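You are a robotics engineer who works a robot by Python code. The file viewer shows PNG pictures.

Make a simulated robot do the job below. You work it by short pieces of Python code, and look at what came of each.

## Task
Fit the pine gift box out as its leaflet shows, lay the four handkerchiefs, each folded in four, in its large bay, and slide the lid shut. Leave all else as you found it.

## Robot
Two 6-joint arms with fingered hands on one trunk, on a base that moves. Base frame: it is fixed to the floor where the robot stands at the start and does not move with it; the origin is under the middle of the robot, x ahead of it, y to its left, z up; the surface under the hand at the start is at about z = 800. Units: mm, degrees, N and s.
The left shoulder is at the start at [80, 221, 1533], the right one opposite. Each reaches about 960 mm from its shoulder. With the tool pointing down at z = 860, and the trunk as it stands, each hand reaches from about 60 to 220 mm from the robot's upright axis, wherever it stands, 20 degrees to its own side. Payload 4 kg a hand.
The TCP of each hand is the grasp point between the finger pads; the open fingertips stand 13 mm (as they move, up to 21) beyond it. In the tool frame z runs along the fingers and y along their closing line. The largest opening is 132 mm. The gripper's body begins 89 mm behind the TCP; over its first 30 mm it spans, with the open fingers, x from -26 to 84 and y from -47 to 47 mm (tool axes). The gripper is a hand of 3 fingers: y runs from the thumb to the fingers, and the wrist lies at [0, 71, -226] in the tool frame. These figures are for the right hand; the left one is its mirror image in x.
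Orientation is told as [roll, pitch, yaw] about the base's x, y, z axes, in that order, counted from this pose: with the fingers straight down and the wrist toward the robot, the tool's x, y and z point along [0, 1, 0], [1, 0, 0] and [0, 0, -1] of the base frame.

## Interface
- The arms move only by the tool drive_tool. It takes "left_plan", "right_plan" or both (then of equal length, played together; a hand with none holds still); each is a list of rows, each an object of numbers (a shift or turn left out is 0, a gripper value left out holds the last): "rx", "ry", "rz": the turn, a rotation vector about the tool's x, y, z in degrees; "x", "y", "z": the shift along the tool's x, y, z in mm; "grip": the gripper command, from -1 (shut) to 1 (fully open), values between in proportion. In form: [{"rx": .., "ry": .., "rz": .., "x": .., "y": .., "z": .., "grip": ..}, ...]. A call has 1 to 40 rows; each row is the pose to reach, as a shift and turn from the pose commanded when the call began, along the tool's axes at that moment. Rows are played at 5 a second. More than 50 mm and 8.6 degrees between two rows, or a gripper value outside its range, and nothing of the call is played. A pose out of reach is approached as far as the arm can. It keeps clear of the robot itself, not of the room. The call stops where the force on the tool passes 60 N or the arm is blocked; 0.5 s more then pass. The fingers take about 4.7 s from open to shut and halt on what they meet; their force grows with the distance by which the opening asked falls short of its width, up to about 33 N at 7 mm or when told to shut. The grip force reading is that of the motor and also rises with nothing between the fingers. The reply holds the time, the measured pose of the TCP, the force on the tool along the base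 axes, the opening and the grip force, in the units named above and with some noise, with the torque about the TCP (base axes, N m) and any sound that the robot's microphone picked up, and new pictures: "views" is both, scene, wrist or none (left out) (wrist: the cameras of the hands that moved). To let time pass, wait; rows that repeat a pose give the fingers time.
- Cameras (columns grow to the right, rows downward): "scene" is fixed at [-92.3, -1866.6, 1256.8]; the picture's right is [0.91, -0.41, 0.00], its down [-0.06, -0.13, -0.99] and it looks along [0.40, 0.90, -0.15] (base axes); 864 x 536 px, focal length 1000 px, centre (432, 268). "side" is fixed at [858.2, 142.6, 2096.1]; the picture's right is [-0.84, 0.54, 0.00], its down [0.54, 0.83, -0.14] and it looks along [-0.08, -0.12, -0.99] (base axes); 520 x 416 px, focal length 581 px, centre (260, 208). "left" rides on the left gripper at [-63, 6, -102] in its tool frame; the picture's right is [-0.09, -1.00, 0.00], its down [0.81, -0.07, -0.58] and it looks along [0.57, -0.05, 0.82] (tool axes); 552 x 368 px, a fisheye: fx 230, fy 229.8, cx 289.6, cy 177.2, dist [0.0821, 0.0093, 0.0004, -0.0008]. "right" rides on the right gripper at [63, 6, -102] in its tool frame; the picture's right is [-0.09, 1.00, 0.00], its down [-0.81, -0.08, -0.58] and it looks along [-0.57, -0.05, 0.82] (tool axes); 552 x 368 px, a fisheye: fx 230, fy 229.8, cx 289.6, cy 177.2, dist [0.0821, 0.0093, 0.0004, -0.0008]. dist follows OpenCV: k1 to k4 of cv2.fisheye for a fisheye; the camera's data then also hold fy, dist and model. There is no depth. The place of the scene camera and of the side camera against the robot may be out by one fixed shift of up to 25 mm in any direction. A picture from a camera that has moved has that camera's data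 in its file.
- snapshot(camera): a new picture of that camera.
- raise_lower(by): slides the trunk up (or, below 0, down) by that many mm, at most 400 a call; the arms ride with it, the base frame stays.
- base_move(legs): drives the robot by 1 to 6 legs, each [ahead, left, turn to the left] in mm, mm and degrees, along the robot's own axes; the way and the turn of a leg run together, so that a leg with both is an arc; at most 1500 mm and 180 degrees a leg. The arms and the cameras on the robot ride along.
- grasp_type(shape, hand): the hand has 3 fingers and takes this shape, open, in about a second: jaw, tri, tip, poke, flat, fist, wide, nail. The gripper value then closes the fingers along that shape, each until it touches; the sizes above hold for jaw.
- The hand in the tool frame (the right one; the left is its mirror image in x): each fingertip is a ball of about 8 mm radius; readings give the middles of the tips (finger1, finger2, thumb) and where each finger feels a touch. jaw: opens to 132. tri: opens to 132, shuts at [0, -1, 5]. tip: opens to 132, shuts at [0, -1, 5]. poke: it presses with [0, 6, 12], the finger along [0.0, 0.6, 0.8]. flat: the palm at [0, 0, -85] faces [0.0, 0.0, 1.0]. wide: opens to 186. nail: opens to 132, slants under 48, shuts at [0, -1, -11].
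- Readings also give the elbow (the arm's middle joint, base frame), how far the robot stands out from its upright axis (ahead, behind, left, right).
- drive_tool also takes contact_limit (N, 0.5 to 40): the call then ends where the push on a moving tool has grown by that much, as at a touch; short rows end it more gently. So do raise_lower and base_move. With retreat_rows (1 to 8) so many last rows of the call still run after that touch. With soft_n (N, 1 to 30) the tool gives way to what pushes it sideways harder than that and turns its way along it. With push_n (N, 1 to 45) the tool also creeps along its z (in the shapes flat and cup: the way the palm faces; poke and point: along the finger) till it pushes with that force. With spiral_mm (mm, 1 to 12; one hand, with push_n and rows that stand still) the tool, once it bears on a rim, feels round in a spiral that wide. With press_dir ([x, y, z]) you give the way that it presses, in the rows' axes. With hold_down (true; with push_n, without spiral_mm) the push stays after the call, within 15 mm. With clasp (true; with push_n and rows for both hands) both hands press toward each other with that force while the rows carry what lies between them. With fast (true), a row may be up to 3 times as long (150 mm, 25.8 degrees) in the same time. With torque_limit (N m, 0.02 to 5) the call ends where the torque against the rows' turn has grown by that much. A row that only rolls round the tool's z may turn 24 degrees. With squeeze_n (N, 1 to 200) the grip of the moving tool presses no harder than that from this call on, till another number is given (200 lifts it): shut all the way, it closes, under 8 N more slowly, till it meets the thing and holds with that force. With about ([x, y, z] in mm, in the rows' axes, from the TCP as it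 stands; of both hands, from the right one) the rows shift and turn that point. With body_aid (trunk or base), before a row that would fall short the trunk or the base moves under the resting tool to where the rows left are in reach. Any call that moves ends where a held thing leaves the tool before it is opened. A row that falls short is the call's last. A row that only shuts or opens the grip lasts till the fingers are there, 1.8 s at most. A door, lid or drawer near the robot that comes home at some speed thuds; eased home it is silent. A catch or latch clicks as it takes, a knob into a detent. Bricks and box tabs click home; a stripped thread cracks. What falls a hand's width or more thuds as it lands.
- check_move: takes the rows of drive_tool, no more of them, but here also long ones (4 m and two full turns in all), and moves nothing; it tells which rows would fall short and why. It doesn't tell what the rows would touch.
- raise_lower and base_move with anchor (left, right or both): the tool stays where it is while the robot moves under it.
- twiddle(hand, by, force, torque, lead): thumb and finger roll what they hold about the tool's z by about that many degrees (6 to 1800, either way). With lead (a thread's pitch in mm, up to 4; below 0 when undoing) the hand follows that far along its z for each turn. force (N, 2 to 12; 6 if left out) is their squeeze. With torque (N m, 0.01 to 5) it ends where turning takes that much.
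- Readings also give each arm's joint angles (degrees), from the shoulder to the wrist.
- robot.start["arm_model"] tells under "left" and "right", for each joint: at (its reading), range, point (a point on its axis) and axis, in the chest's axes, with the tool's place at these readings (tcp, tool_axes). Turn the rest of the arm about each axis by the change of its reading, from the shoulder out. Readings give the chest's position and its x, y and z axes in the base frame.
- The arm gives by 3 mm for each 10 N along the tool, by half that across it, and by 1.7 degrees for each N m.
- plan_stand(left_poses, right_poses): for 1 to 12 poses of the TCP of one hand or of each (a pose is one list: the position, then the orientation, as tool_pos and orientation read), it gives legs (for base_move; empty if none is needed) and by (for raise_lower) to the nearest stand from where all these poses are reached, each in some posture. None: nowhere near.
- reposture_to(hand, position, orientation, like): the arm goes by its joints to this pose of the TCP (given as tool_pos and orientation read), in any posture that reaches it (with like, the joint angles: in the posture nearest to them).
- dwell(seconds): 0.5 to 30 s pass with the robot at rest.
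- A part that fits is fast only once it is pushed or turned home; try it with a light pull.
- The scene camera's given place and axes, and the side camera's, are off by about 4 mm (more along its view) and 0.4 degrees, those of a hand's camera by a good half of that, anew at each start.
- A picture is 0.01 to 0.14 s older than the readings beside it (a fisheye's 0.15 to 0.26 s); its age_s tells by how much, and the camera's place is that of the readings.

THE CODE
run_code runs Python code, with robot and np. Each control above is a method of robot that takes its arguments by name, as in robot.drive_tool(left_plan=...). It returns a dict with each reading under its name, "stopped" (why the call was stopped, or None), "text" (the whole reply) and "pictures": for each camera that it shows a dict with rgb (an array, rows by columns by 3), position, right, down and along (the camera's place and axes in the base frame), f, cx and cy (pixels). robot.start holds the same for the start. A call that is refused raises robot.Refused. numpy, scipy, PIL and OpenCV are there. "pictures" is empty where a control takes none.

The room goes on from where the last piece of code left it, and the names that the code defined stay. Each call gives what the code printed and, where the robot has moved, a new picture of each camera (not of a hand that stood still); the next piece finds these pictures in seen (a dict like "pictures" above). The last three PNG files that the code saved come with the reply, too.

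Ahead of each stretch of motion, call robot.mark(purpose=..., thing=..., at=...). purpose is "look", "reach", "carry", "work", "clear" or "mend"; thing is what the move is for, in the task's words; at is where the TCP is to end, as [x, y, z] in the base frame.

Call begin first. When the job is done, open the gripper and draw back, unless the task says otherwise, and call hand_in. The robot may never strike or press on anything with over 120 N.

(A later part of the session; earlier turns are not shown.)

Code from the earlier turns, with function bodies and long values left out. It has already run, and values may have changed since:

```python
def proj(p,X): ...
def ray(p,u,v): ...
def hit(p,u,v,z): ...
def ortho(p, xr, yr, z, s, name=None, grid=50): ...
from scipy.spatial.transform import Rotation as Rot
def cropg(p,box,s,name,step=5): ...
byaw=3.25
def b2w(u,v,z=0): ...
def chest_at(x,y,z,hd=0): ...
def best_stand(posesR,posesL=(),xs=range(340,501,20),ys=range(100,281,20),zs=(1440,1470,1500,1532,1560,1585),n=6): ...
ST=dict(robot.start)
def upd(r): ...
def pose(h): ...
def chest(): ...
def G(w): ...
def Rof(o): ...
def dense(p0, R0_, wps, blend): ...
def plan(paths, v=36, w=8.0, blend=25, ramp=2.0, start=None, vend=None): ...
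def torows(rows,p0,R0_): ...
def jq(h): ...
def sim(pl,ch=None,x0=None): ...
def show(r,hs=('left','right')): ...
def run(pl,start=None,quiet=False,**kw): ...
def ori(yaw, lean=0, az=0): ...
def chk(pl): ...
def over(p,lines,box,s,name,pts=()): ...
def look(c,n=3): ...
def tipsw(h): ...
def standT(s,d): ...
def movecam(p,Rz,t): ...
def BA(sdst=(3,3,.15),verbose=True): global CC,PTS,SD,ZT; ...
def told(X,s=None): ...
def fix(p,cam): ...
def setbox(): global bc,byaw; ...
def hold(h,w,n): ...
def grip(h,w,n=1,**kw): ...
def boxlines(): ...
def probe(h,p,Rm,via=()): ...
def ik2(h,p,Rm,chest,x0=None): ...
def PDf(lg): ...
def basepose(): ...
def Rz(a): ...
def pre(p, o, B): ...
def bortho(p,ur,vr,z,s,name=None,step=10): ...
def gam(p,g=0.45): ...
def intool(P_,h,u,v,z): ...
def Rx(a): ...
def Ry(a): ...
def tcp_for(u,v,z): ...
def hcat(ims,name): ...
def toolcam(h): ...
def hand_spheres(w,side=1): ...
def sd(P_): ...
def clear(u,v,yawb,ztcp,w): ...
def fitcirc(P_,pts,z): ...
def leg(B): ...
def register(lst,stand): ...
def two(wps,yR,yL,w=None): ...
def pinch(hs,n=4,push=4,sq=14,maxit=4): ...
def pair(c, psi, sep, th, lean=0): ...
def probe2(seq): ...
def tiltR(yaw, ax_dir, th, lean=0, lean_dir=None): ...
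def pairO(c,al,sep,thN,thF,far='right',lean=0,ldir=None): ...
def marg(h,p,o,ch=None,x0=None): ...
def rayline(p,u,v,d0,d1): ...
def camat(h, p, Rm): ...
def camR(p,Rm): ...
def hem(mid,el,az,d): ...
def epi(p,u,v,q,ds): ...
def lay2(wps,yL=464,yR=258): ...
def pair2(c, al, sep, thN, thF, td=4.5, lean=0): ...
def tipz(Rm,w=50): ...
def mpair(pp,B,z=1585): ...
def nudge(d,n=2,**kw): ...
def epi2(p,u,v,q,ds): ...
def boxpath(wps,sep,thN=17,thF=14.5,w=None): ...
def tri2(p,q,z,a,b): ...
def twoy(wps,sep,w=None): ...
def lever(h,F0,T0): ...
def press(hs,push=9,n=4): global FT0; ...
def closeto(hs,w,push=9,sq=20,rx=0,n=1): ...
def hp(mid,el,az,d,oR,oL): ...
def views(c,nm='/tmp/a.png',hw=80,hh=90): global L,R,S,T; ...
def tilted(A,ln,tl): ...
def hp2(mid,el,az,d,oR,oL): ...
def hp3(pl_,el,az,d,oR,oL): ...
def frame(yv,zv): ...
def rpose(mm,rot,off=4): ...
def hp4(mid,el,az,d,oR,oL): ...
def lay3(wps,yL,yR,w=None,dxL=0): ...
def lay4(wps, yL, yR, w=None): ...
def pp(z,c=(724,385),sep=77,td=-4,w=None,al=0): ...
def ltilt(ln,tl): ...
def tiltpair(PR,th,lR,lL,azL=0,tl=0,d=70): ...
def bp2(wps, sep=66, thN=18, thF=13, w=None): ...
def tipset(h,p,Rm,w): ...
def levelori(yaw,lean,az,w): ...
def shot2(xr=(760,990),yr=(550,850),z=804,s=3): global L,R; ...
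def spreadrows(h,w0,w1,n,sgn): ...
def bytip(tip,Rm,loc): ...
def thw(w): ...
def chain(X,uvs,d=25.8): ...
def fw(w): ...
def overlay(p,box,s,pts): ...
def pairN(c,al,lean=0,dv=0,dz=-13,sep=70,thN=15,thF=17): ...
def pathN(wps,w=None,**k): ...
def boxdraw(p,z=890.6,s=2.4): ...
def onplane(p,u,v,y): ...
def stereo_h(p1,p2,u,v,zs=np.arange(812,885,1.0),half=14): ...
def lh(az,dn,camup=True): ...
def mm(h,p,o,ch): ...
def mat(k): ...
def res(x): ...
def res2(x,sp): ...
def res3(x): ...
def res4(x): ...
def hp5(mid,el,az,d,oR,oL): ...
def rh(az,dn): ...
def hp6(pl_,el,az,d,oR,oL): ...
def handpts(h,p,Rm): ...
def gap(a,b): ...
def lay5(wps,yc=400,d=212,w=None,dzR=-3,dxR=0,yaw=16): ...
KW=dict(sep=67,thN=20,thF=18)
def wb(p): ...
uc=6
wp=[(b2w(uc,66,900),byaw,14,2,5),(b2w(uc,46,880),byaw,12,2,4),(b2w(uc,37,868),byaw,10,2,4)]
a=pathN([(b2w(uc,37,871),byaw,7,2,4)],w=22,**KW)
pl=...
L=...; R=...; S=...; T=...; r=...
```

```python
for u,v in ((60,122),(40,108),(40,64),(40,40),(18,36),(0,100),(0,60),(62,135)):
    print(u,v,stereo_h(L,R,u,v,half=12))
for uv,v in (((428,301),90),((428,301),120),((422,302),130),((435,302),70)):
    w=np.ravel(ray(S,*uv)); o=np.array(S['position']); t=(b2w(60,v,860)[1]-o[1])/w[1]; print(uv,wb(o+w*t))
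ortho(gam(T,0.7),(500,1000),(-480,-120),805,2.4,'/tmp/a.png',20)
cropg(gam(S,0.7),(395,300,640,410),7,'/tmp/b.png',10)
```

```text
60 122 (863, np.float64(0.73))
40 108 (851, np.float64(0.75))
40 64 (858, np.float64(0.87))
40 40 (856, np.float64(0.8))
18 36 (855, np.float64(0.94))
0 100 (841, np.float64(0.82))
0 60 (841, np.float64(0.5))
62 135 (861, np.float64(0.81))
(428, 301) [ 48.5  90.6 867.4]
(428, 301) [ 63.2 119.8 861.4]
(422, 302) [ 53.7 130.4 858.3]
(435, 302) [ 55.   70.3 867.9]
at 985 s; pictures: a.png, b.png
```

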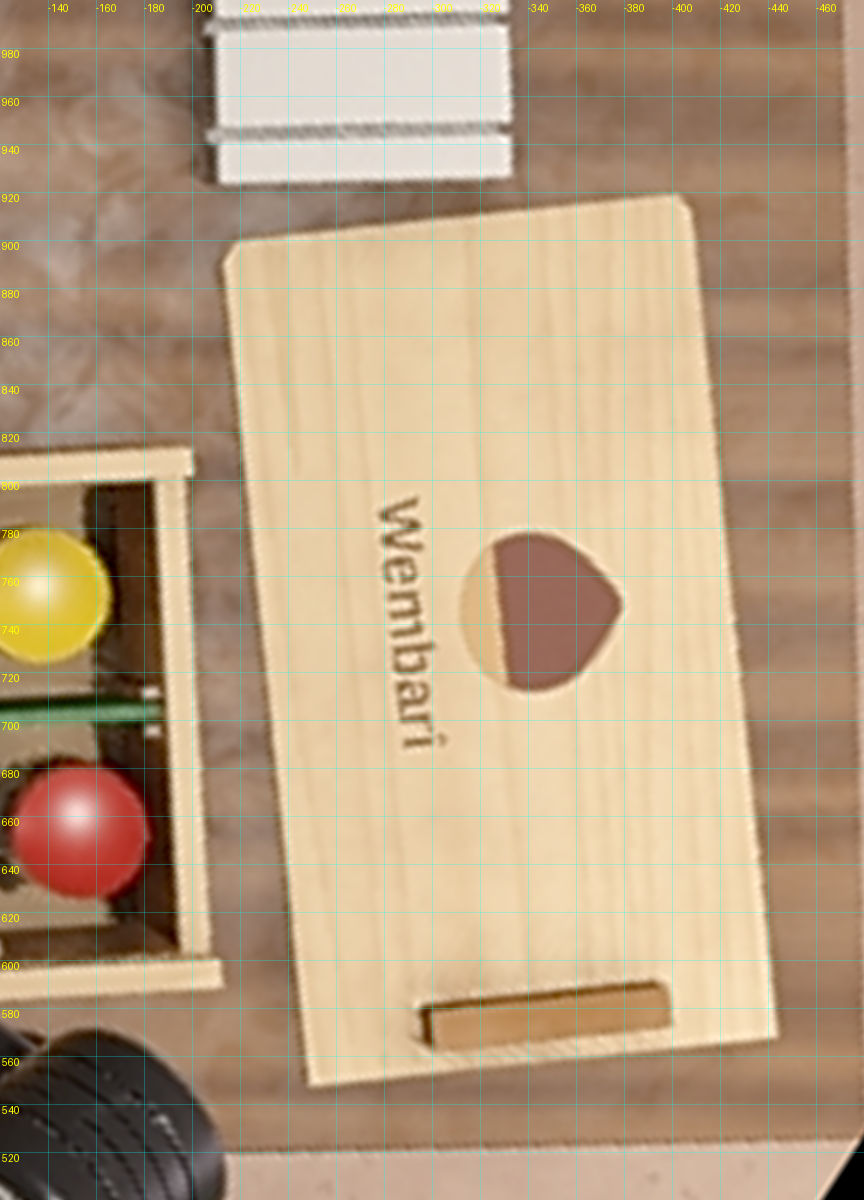

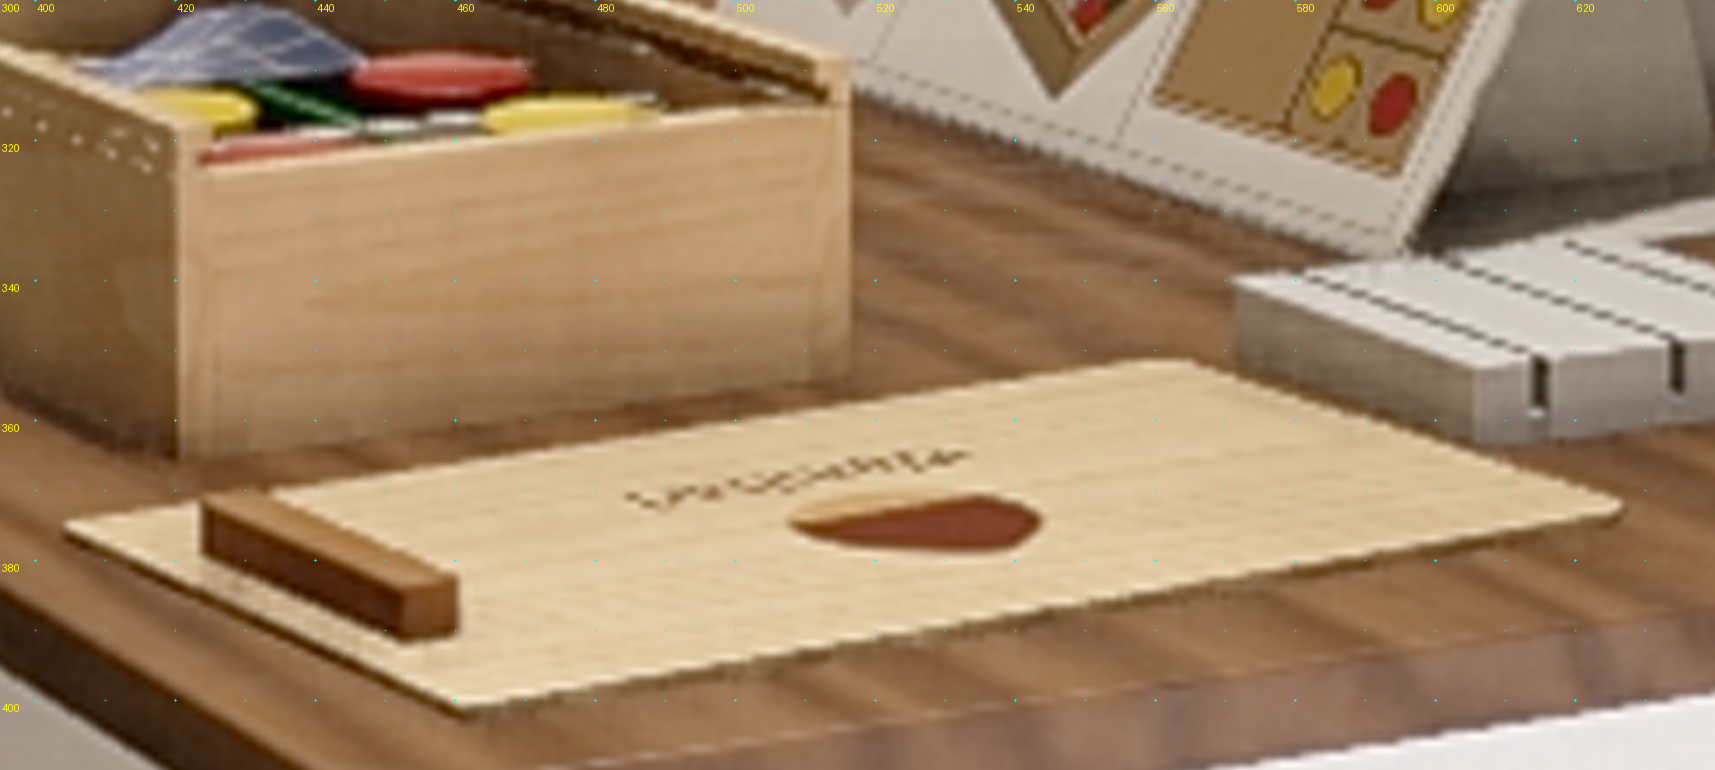

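```python
cT=np.ravel(proj(T,np.array([575,-350,820.]))); print(cT)
T=look('side',8); S=look('scene',8)
hcat([cropg(gam(T,0.8),(215,15,285,90),12,None,5),cropg(gam(S,0.8),(400,360,475,410),13,None,5)],'/tmp/a.png')
keyp=[((575,-350,818),-174.3),((590,-390,920),-168),((670,-500,920),-130),((730,-550,905),-86.8),((720,-350,897),-86.8),((710,-160,897),-86.8)]
for B in ((200,-80),(170,-80),(170,-120),(200,-120),(150,-100),(230,-80),(230,-40),(200,-40)):
    for cz in (1584,1530):
        ch=chest_at(B[0],B[1],cz,0); x0=np.array([0,0,90,0,-60,160.]); out=[]
        for p,yw in keyp:
            x0,m=ik2('right',np.array(p,float),ori(yw,0,0),ch,x0); out.append(round(m))
        print(B,cz,out)
```

```text
[241.81  50.75]
(200, -80) 1584 [9, 5, 30, 21, 21, 35]
(200, -80) 1530 [5, 4, 22, 8, 13, 28]
(170, -80) 1584 [13, 9, 32, -99, 23, 36]
(170, -80) 1530 [10, 8, 25, 13, 15, 28]
(170, -120) 1584 [9, 10, 31, 18, 26, 40]
(170, -120) 1530 [5, 9, 27, 11, 17, 32]
(200, -120) 1584 [10, 5, 27, 17, 23, 39]
(200, -120) 1530 [6, 4, 25, 7, 16, 31]
(150, -100) 1584 [16, 13, 35, -99, 26, 39]
(150, -100) 1530 [11, 12, 27, 16, 18, 31]
(230, -80) 1584 [4, 1, 27, 14, 19, 34]
(230, -80) 1530 [0, 0, 20, 4, 11, 27]
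(230, -40) 1584 [4, 4, 25, 19, 16, 31]
(230, -40) 1530 [1, 3, 18, 5, 8, 23]
(200, -40) 1584 [8, 8, 28, -99, 19, 32]
(200, -40) 1530 [5, 7, 21, 10, 11, 24]
at 985 s; pictures: a.png
```

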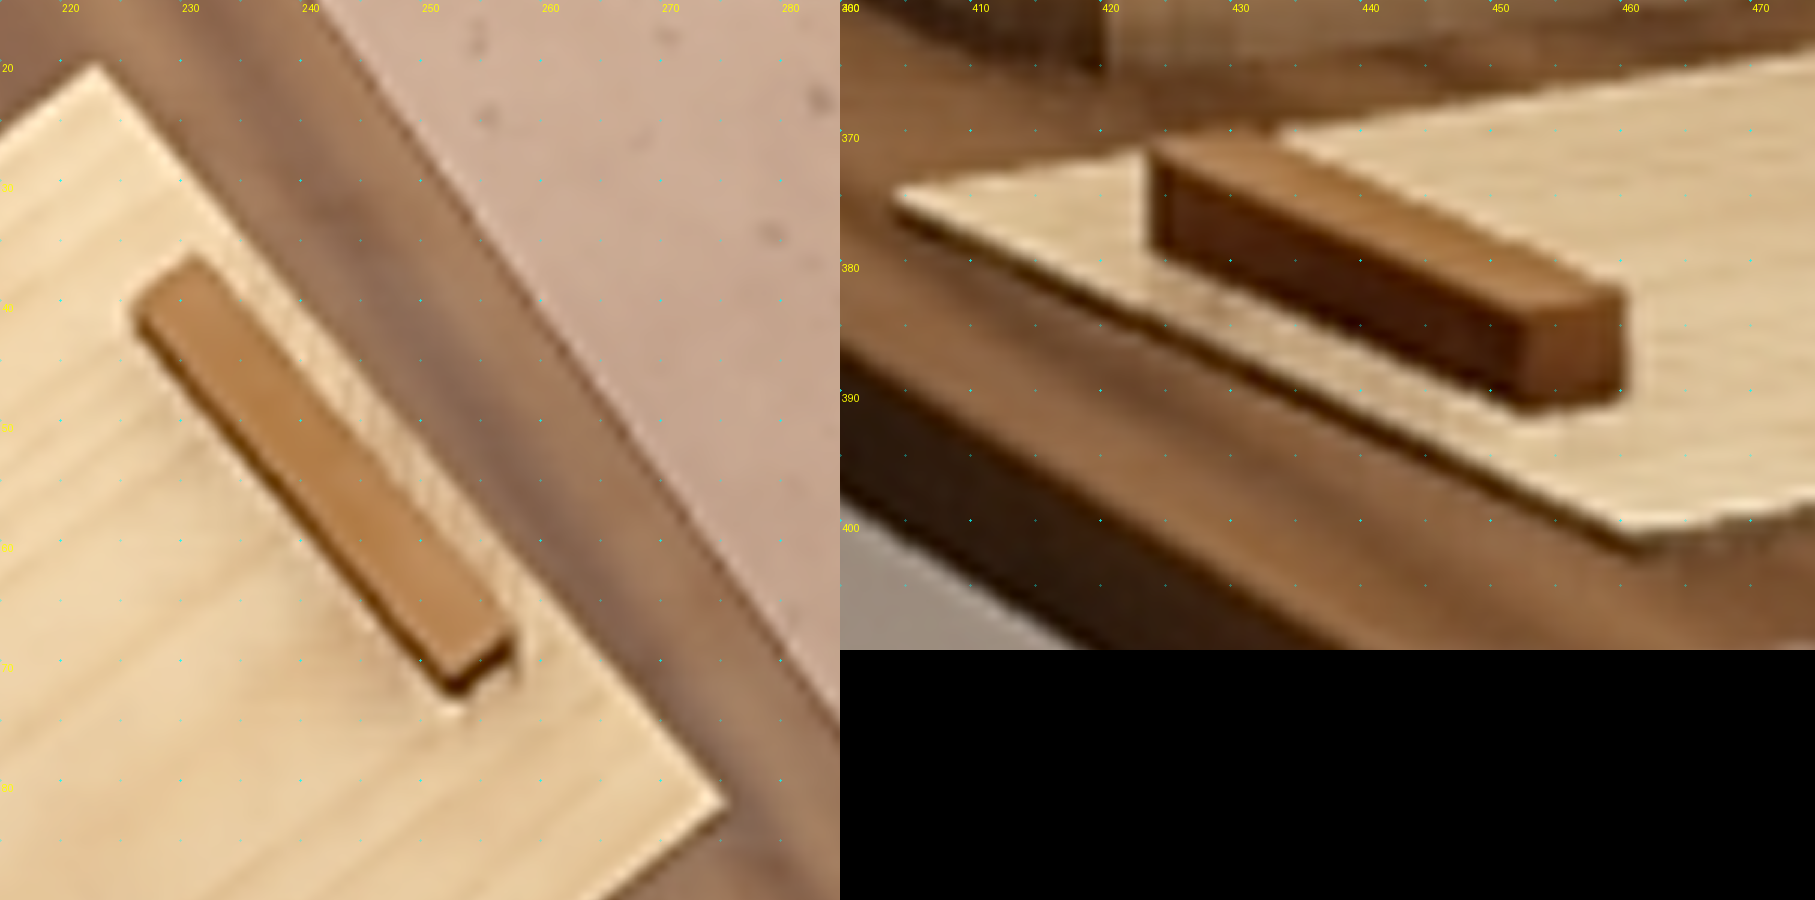

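```python
hc=np.mean([hit(T,*uv,818) for uv in ((226,40),(231,36),(258,67.5),(252.5,71))],axis=0); print(hc,hit(T,223,20,804),hit(T,275.5,82,804))
robot.mark(purpose='reach',thing='lid handle',at=[float(hc[0]),float(hc[1]),817])
r=upd(robot.base_move(legs=[leg((170,-105,0))])); show(r); print(basepose())
oR=ori(-174.3,0,0)
pl=plan({'right':[((575,-250,930),ori(-135,8,0),36),((hc[0],hc[1]+3,880),ori(-170,0,0),36),((hc[0],hc[1],850),oR,36)],
         'left':[((625,-60,960),ori(93,8,180),24),((620,0,965),ori(93,0,0),24),((620,10,965),ori(93,0,0),24)]},v=[34,30,14],w=8)
print([gap(a,b) for a,b in zip(pl['left'],pl['right'])])
if chk(pl):
    r=run(pl); R=look('right',4); L=look('left',3)
    hcat([ortho(gam(R,0.8),(520,660),(-460,-230),818,4,None,10),ortho(gam(R,0.8),(520,660),(-460,-230),804,4,None,10)],'/tmp/a.png')
```

```text
[ 578.28 -344.99  818.  ] [ 567.33 -444.94  804.  ] [ 547.47 -248.88  804.  ]
t 986.9 stopped: None
  left [626.9, -112.0, 938.4] [18.2, 0.0, 93.6] F [-0.6, 0.9, 0.7] T [-0.12, -0.12, 0.06] w 24.0 gf 0.0
  right [552.9, -118.1, 934.8] [19.7, -0.2, -86.5] F [-1.4, -2.3, 0.0] T [0.28, -0.21, 0.06] w 24.0 gf 0.1
   | stops so far: 1
[ 165.9 -102.1    0.3]
[8, 12, 31, 50, 57, 76, 101, 129, 158, 189, 220, 244, 257, 263, 266]
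right 15 rows; margins [15, 14, 13, 12, 12, 12, 12, 12, 12, 12, 12, 13, 13, 12, 12] end [  7. -14.  87.  14. -34. 158.] max dj 7
left 15 rows; margins [30, 30, 29, 29, 28, 28, 28, 28, 28, 27, 28, 28, 27, 27, 26] end [ -6.  -1.  94.  39. -87.  99.] max dj 3
every row is in reach
t 990.3 stopped: None
  right [578.0, -345.5, 850.9] [-0.1, -0.1, -174.1] F [0.1, 0.1, 0.5] T [-0.03, 0.04, 0.0] w 35.8 gf 0.0
  left [619.3, 9.1, 965.3] [0.0, 0.0, 93.1] F [-0.1, -0.1, 0.4] T [0.03, -0.02, 0.0] w 24.0 gf 0.0
   | left joints allow a turn about the tool's z of: [50.0, -60.0]
   | right joints allow a turn about the tool's z of: [0.0, -340.0]
   | stops so far: 1
at 990 s; pictures: scene, right, left, side, a.png
```

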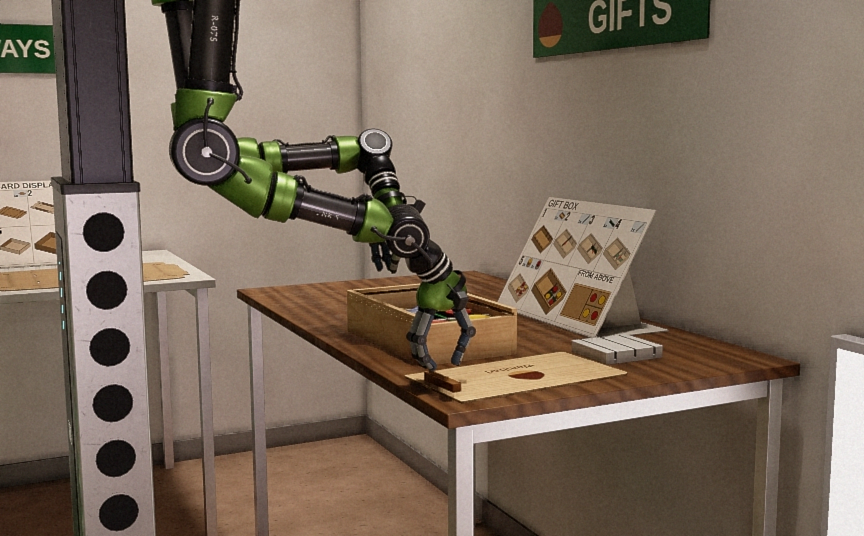

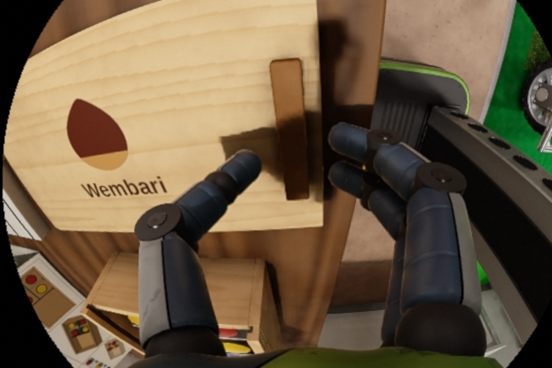

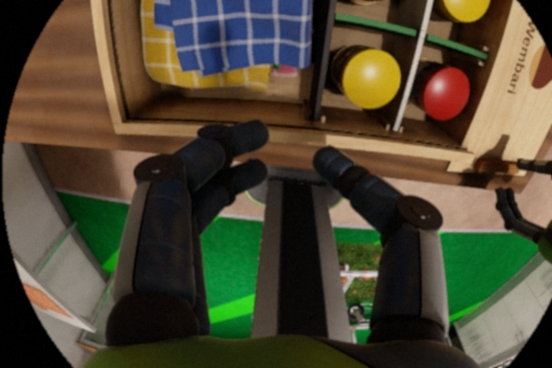

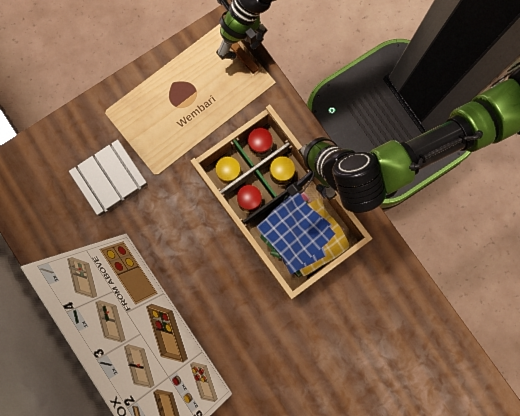

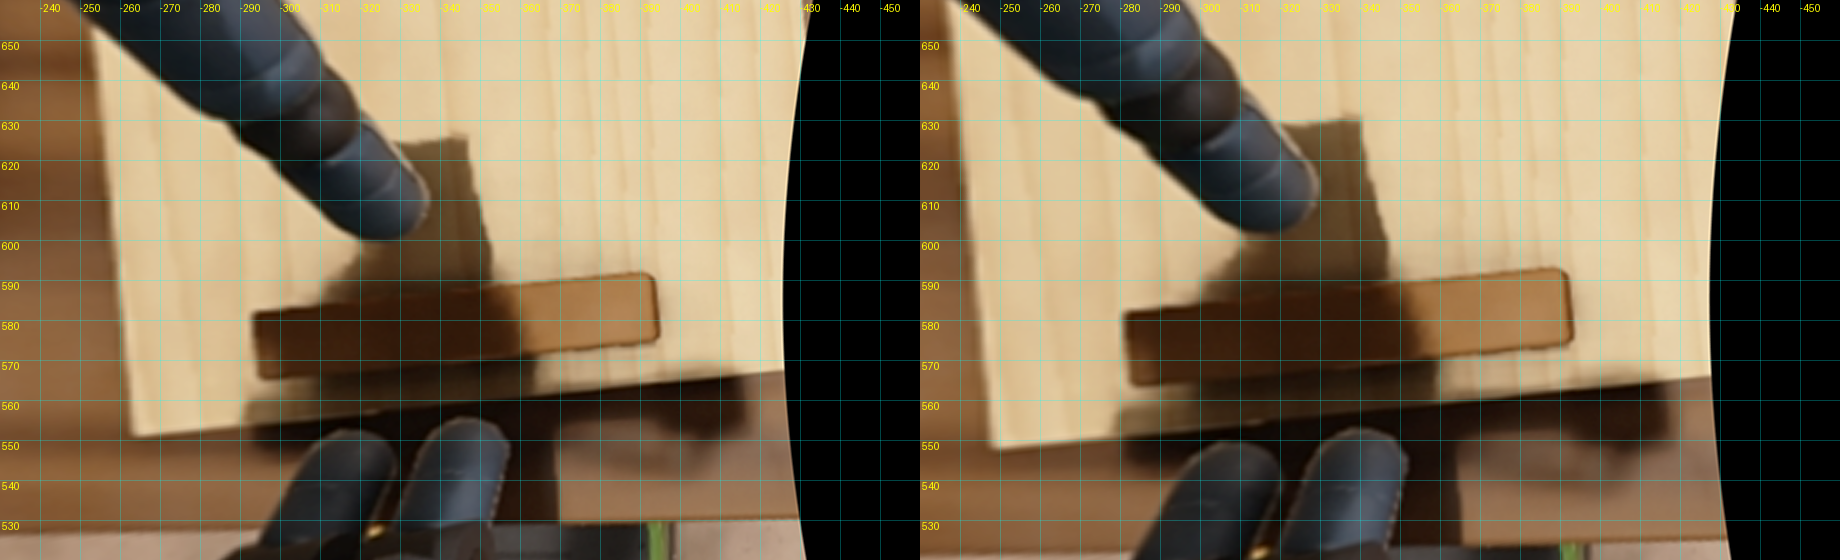

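```python
Rlid0=R; oR=ori(-174.4,0,0)
pl=plan({'right':[((578.6,-344,824),oR,25)]},v=9,ramp=1); r=run(pl,quiet=True)
pl=plan({'right':[((578.6,-344,814),oR,None)]},v=2,ramp=0.01); r=run(pl,contact_limit=3); print(r['right_fingertips'],r.get('right_touch'),[t.round(1) for t in tipsw('right')])
```

```text
t 993.0 stopped: stopped in row 5 (right hand): the force on the tool changed by as much as was asked; the commanded pose now lies on the row's line, as far along as the tool got
  right [578.7, -343.8, 819.6] [0.1, 0.3, -174.6] F [0.3, -0.6, 1.2] T [0.09, 0.11, 0.01] w 25.6 gf 0.0
   | right_touch: [-, [-13.3, 19.5, 15.4], -]
   | right joints allow a turn about the tool's z of: [0.0, -340.0]
   | stops so far: 1
   | stopped in row 5 (right hand): the force on the tool changed by as much as was asked; the commanded pose now lies on the row's line, as far along as the tool got
[[12.6, 20.6, 5.4], [-12.4, 21.6, 6.0], [-0.1, -21.4, 3.5]] [None, [-13.3, 19.5, 15.4], None] [array([ 559.4, -358.3,  814.1]), array([ 556.1, -333.5,  813.5]), array([ 600. , -341.7,  816.2])]
at 993 s; pictures: scene, right, side
```

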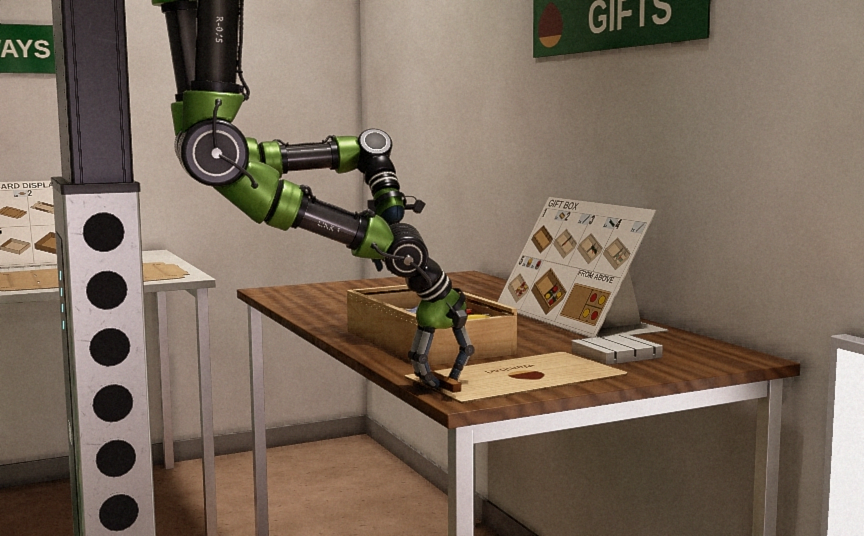

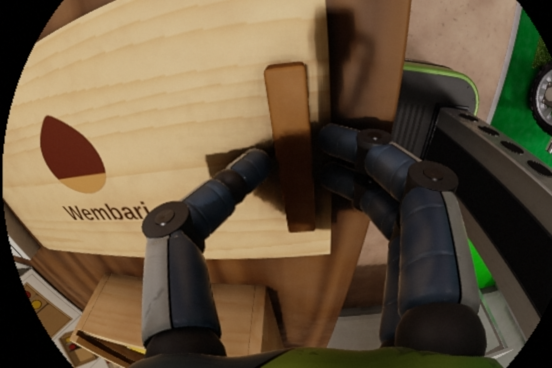

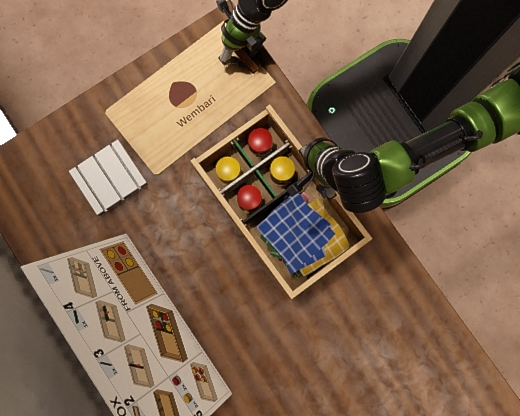

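```python
R=look('right',4)
for z in (816,818,820,822,824):
    a=np.asarray(ortho(Rlid0,(555,600),(-400,-285),z,4,None,0).convert('L'),float); b=np.asarray(ortho(R,(555,600),(-400,-285),z,4,None,0).convert('L'),float)
    print(z,round(np.corrcoef(a[:,:60].ravel(),b[:,:60].ravel())[0,1],3),round(np.corrcoef(a[:,-70:].ravel(),b[:,-70:].ravel())[0,1],3))
hcat([ortho(gam(Rlid0,0.7),(550,610),(-410,-280),820,7,None,10),ortho(gam(R,0.7),(550,610),(-410,-280),820,7,None,10)],'/tmp/a.png')
```

```text
816 0.845 0.909
818 0.848 0.904
820 0.842 0.899
822 0.826 0.894
824 0.748 0.889
at 993 s; pictures: a.png
```

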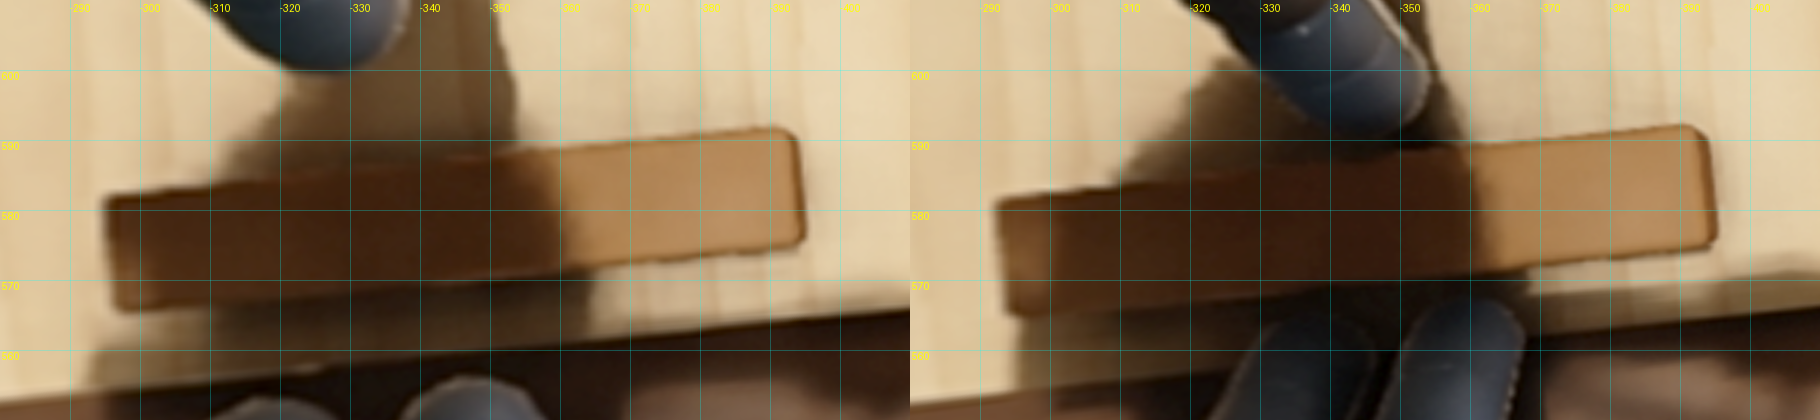

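```python
robot.mark(purpose='work',thing='lid handle',at=[578.7,-343.8,819.3])
r=upd(robot.drive_tool(right_plan=[{'rx':-1.2,'z':0.2,'grip':-1}]*6,squeeze_n=200)); show(r,['right']); print(r['right_fingertips'],r.get('right_touch'),[t.round(1) for t in tipsw('right')])
pG,oG=pose('right'); FG=(np.array(r['right_wrist_force']),np.array(r['right_wrist_torque'])); Rg=look('right',4)
robot.mark(purpose='carry',thing='lid',at=[730,-530,897])
pl=plan({'right':[(pG+[0,0,45],oG,None)]},v=7,ramp=2); r=run(pl); print(r['right_fingertips'],r.get('right_touch'))
S=look('scene',6); cropg(gam(S,0.7),(395,300,640,410),7,'/tmp/b.png',10)
```

```text
t 994.5 stopped: None
  right [577.6, -344.1, 818.5] [0.2, -1.5, -174.5] F [1.0, 0.4, 1.2] T [-0.07, 0.21, 0.01] w 15.7 gf 33.1
   | left_mean force: [0.2, -0.14, 0.1]
   | right_mean force: [1.46, 0.24, 1.9]
   | right_touch: [[11.0, 8.8, 4.4], [-12.4, 8.6, 5.0], [-0.7, -9.0, 2.8]]
   | right joints allow a turn about the tool's z of: [0.0, -340.0]
   | stops so far: 1
[[11.9, 14.5, 4.5], [-12.2, 13.9, 5.5], [0.1, -15.3, 2.9]] [[11.0, 8.8, 4.4], [-12.4, 8.6, 5.0], [-0.7, -9.0, 2.8]] [array([ 564.2, -357.4,  814.4]), array([ 562.5, -333.3,  813.3]), array([ 592.8, -342.8,  815.2])]
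t 996.7 stopped: None
  right [577.7, -344.0, 863.5] [0.0, -1.4, -174.5] F [0.1, -0.1, -1.7] T [-0.02, 0.27, -0.03] w 15.7 gf 33.4
   | right_touch: [[12.3, 8.0, 4.6], [-11.8, 8.7, 5.9], [0.4, -11.1, 2.6]]
   | right joints allow a turn about the tool's z of: [0.0, -340.0]
   | stops so far: 1
[[11.8, 13.2, 3.8], [-11.9, 13.5, 3.9], [0.1, -15.3, 2.9]] [[12.3, 8.0, 4.6], [-11.8, 8.7, 5.9], [0.4, -11.1, 2.6]]
at 997 s; pictures: scene, right, side, b.png
```

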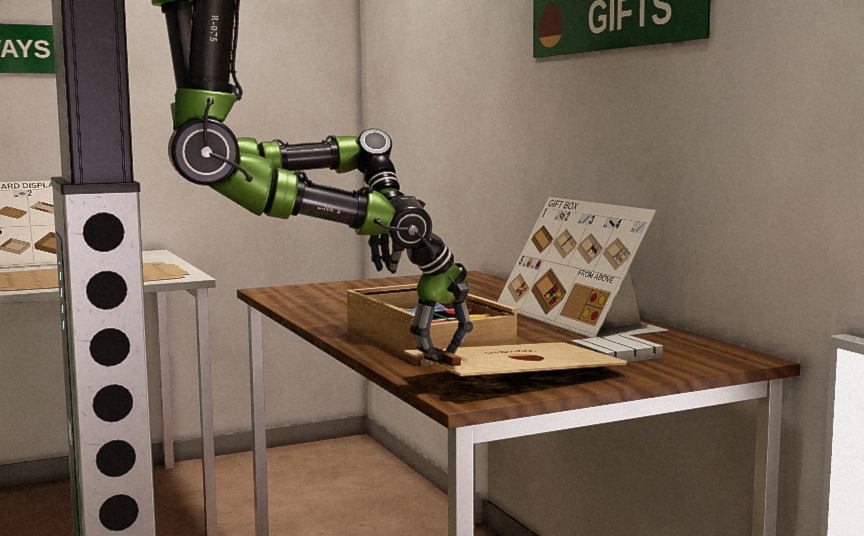

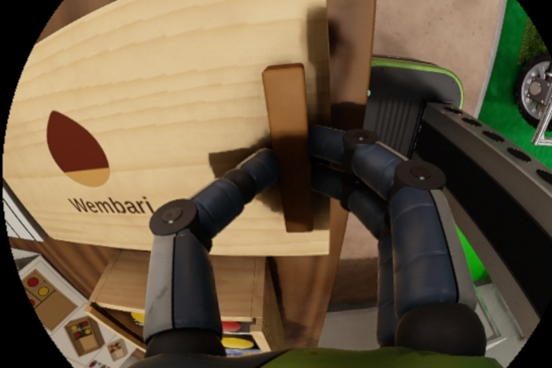

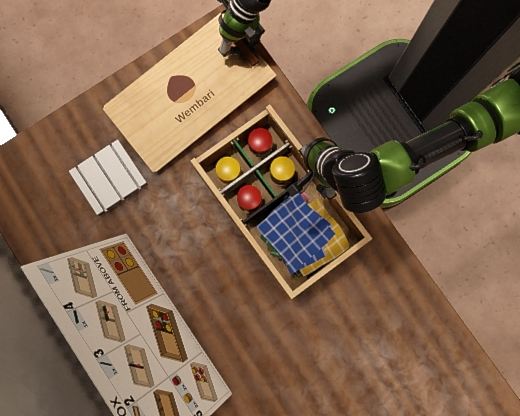

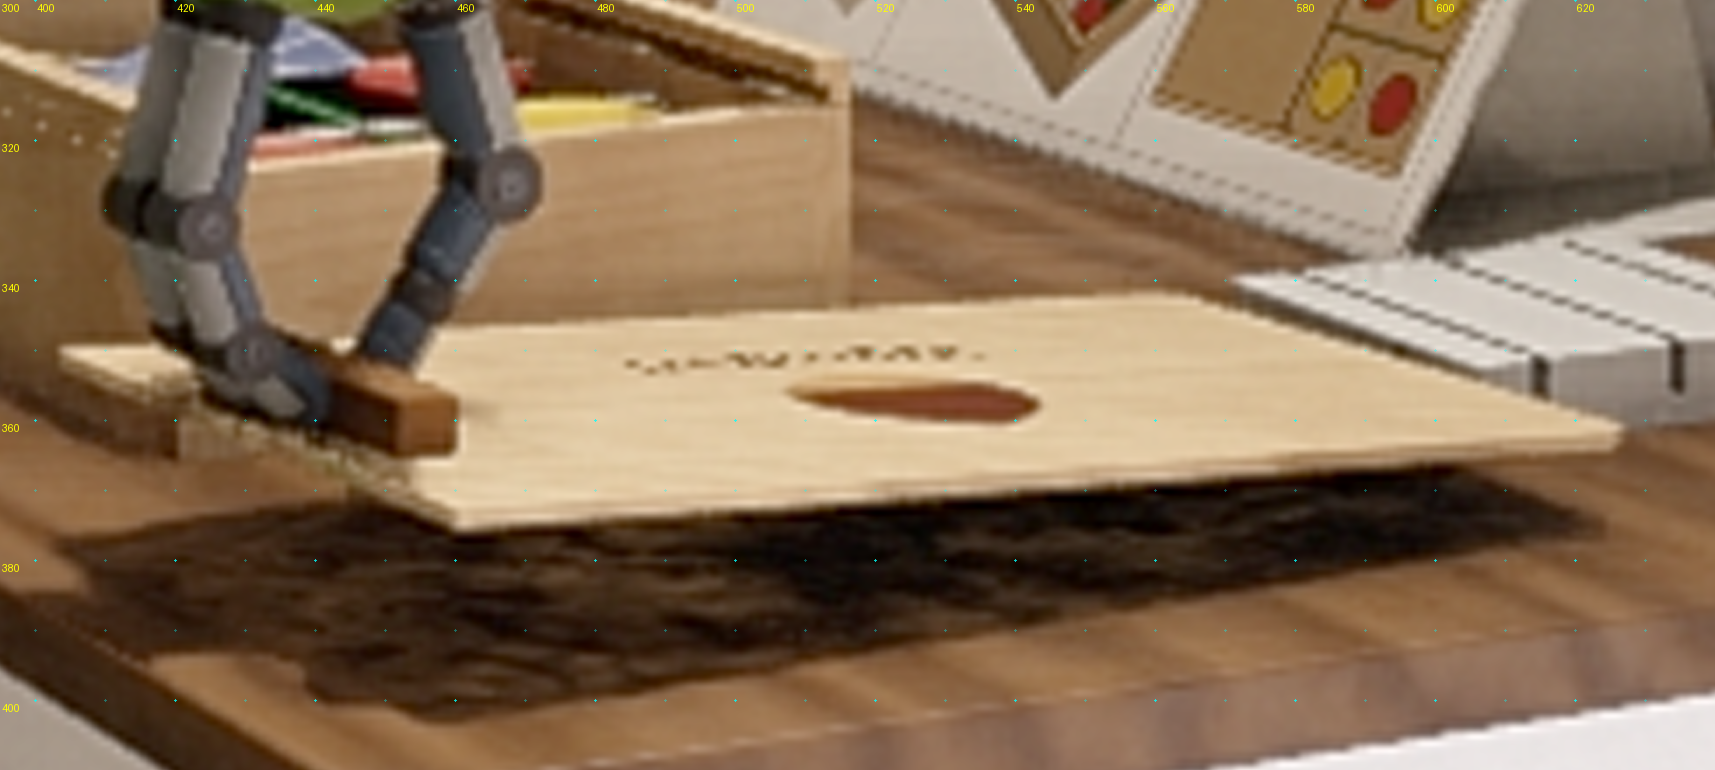

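```python
def Rz(a): return Rot.from_rotvec([0,0,np.radians(a)]).as_matrix()
def Ry(a): return Rot.from_rotvec([0,np.radians(a),0]).as_matrix()
def Rx(a): return Rot.from_rotvec([np.radians(a),0,0]).as_matrix()
# lid frame: x toward the leading edge, origin on the top face under the handle's middle
LIDPTS=np.array([[-20.5,98.5,0],[-20.5,-98.5,0],[325.5,-98.5,0],[333.5,-90.5,0],[333.5,90.5,0],[325.5,98.5,0]])
o0=np.array([578.5,-344,804.8]); RL0=Rz(5.6)
def lid_in_tool(droop):
    piv=np.array([0,0,9.]); Rw=RL0@Ry(droop); ow=o0+RL0@piv-Rw@piv
    return oG.T@(ow-pG),oG.T@Rw
def lidpts(p,Rm,lt): return (p+Rm@lt[0])+LIDPTS@(Rm@lt[1]).T
def tool_for_lid(o,Rl,lt):
    Rm=Rl@lt[1].T; return np.asarray(o,float)-Rm@lt[0],Rm
p,Rm=pose('right')
for d in (0,4,4.5,5): print(d,np.round(proj(S,lidpts(p,Rm,lid_in_tool(d))),1).tolist())
print('on table',np.round(proj(S,lidpts(pG,oG,lid_in_tool(0))),1).tolist())
LT=lid_in_tool(4.3)
wps=[((585,-362,905),8),((640,-450,918),36),((705,-530,915),72),(b2w(0,-540,903),byaw+90),(b2w(0,-530,890),byaw+90)]
pl=plan({'right':[(*tool_for_lid(o,Rz(a),LT),None) for o,a in wps]},v=[14,22,22,16,8],w=4,ramp=3,blend=18)
print(len(pl['right'])); print([np.round(lidpts(a,b,LT)[4]).tolist() for a,b,_ in pl['right']][::3]); chk(pl)
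```

```text
0 [[403.8, 349.9], [461.0, 374.2], [627.0, 348.8], [627.5, 347.4], [566.2, 329.0], [560.4, 328.8]]
4 [[403.5, 349.1], [460.6, 373.4], [626.1, 361.3], [626.6, 360.1], [565.4, 340.8], [559.6, 340.2]]
4.5 [[403.5, 349.0], [460.6, 373.3], [625.9, 362.8], [626.4, 361.7], [565.2, 342.2], [559.5, 341.6]]
5 [[403.5, 348.9], [460.6, 373.2], [625.7, 364.4], [626.2, 363.3], [565.1, 343.7], [559.3, 343.0]]
on table [[404.0, 374.6], [461.0, 401.0], [626.4, 373.5], [626.9, 371.9], [565.8, 352.1], [560.0, 351.7]]
31
[[900.0, -222.0, 829.0], [902.0, -224.0, 872.0], [899.0, -214.0, 907.0], [882.0, -192.0, 913.0], [855.0, -179.0, 917.0], [816.0, -168.0, 917.0], [771.0, -169.0, 916.0], [723.0, -183.0, 914.0], [666.0, -195.0, 908.0], [621.0, -211.0, 899.0], [622.0, -204.0, 890.0]]
right 31 rows; margins [9, 10, 12, 11, 10, 9, 10, 11, 12, 15, 17, 20, 22, 25, 27, 30, 31, 29, 27, 25, 23, 22, 21, 21, 21, 22, 8, -99, -99, -99, -99] end [ 31.  56.   0.  35. -76.  38.] max dj 16
right hand would fall short: row 28, 29, 30, 31 (row 28: the arm is stretched; short by 4.0 mm and 1.0 degrees; the last pose is in reach with the trunk moved by -100.0 mm; with body_aid the robot looks for a place from which the rows are in reach)
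at 997 s; pictures: scene, side
```

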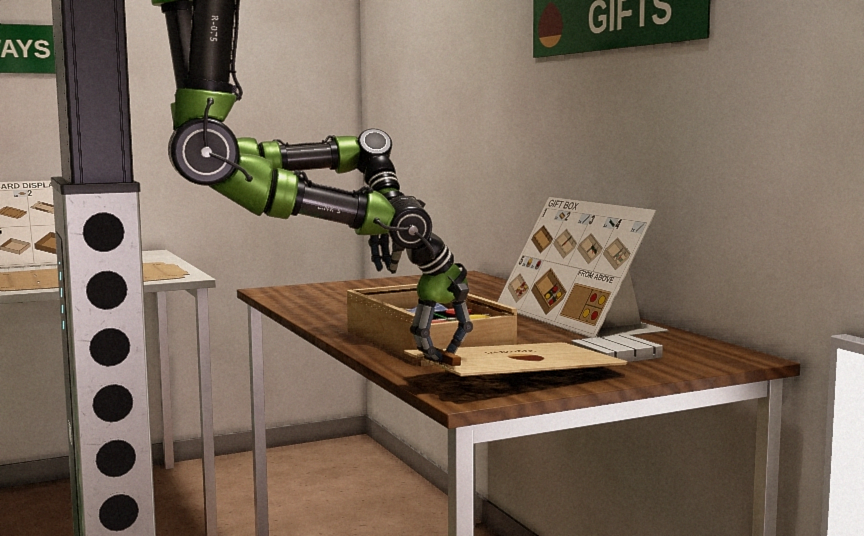

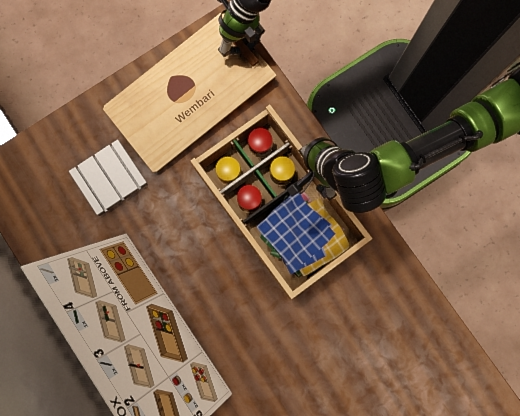

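```python
wps=[((585,-362,908),8),((640,-448,928),36),((705,-522,932),72),(b2w(0,-529,930),byaw+90)]
pL,oL=pose('left')
pl=plan({'right':[(*tool_for_lid(o,Rz(a),LT),None) for o,a in wps],'left':[(pL+[0,0,z],oL,None) for z in (10,20,30,36)]},v=[14,22,22,16],w=4,ramp=3,blend=18)
if chk(pl):
    r=run(pl); print(r['right_fingertips'],r.get('right_touch'))
    S=look('scene',6); T=look('side',6); L=look('left',4); R=look('right',4)
    p,Rm=pose('right'); P=lidpts(p,Rm,LT); print([wb(q).tolist() for q in P]); print(np.round(proj(S,P),1).tolist(),np.round(proj(T,P),1).tolist())
    cropg(gam(S,0.7),(400,270,660,380),7,'/tmp/b.png',10)
    bortho(gam(T,0.7),(-140,140),(-560,-140),930,3.5,'/tmp/a.png',20)
```

```text
right 29 rows; margins [9, 10, 12, 11, 10, 9, 10, 10, 12, 14, 17, 19, 22, 24, 26, 29, 30, 28, 25, 23, 21, 20, 18, 17, 16, 16, 15, 16, 16] end [ 31.  37.  35.  35. -97.  52.] max dj 8
left 29 rows; margins [26, 26, 26, 26, 25, 25, 25, 25, 24, 24, 24, 24, 24, 24, 23, 23, 23, 23, 23, 23, 23, 23, 22, 22, 22, 22, 22, 22, 22] end [ -6.  -1. 100.  39. -91. 103.] max dj 1
every row is in reach
t 1004.0 stopped: None
  right [731.2, -532.5, 944.5] [0.4, 2.9, -86.9] F [-0.3, 0.1, -2.2] T [-0.26, -0.07, -0.02] w 15.7 gf 33.0
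  left [619.1, 9.8, 1001.9] [0.1, -0.1, 93.1] F [0.0, -0.2, -0.3] T [0.03, 0.01, 0.0] w 24.0 gf 0.0
   | right_touch: [[12.4, 7.6, 5.7], [-10.7, 7.9, 5.7], [-0.2, -10.4, 2.8]]
   | left joints allow a turn about the tool's z of: [40.0, -60.0]
   | right joints allow a turn about the tool's z of: [110.0, -30.0]
   | stops so far: 1
[[11.8, 13.2, 3.8], [-11.9, 13.5, 3.9], [0.0, -15.6, 3.1]] [[12.4, 7.6, 5.7], [-10.7, 7.9, 5.7], [-0.2, -10.4, 2.8]]
[[-98.0, -549.9, 930.5], [99.0, -550.0, 931.2], [99.0, -204.0, 931.8], [91.0, -196.0, 931.8], [-89.9, -195.9, 931.1], [-98.0, -203.9, 931.1]]
[[531.9, 334.9], [634.9, 321.9], [520.7, 289.9], [514.9, 289.6], [431.2, 298.0], [429.3, 299.1]] [[165.5, -32.3], [89.8, 18.2], [183.1, 145.1], [188.5, 145.9], [259.2, 96.2], [260.0, 91.1]]
at 1004 s; pictures: scene, right, left, side, b.png, a.png
```

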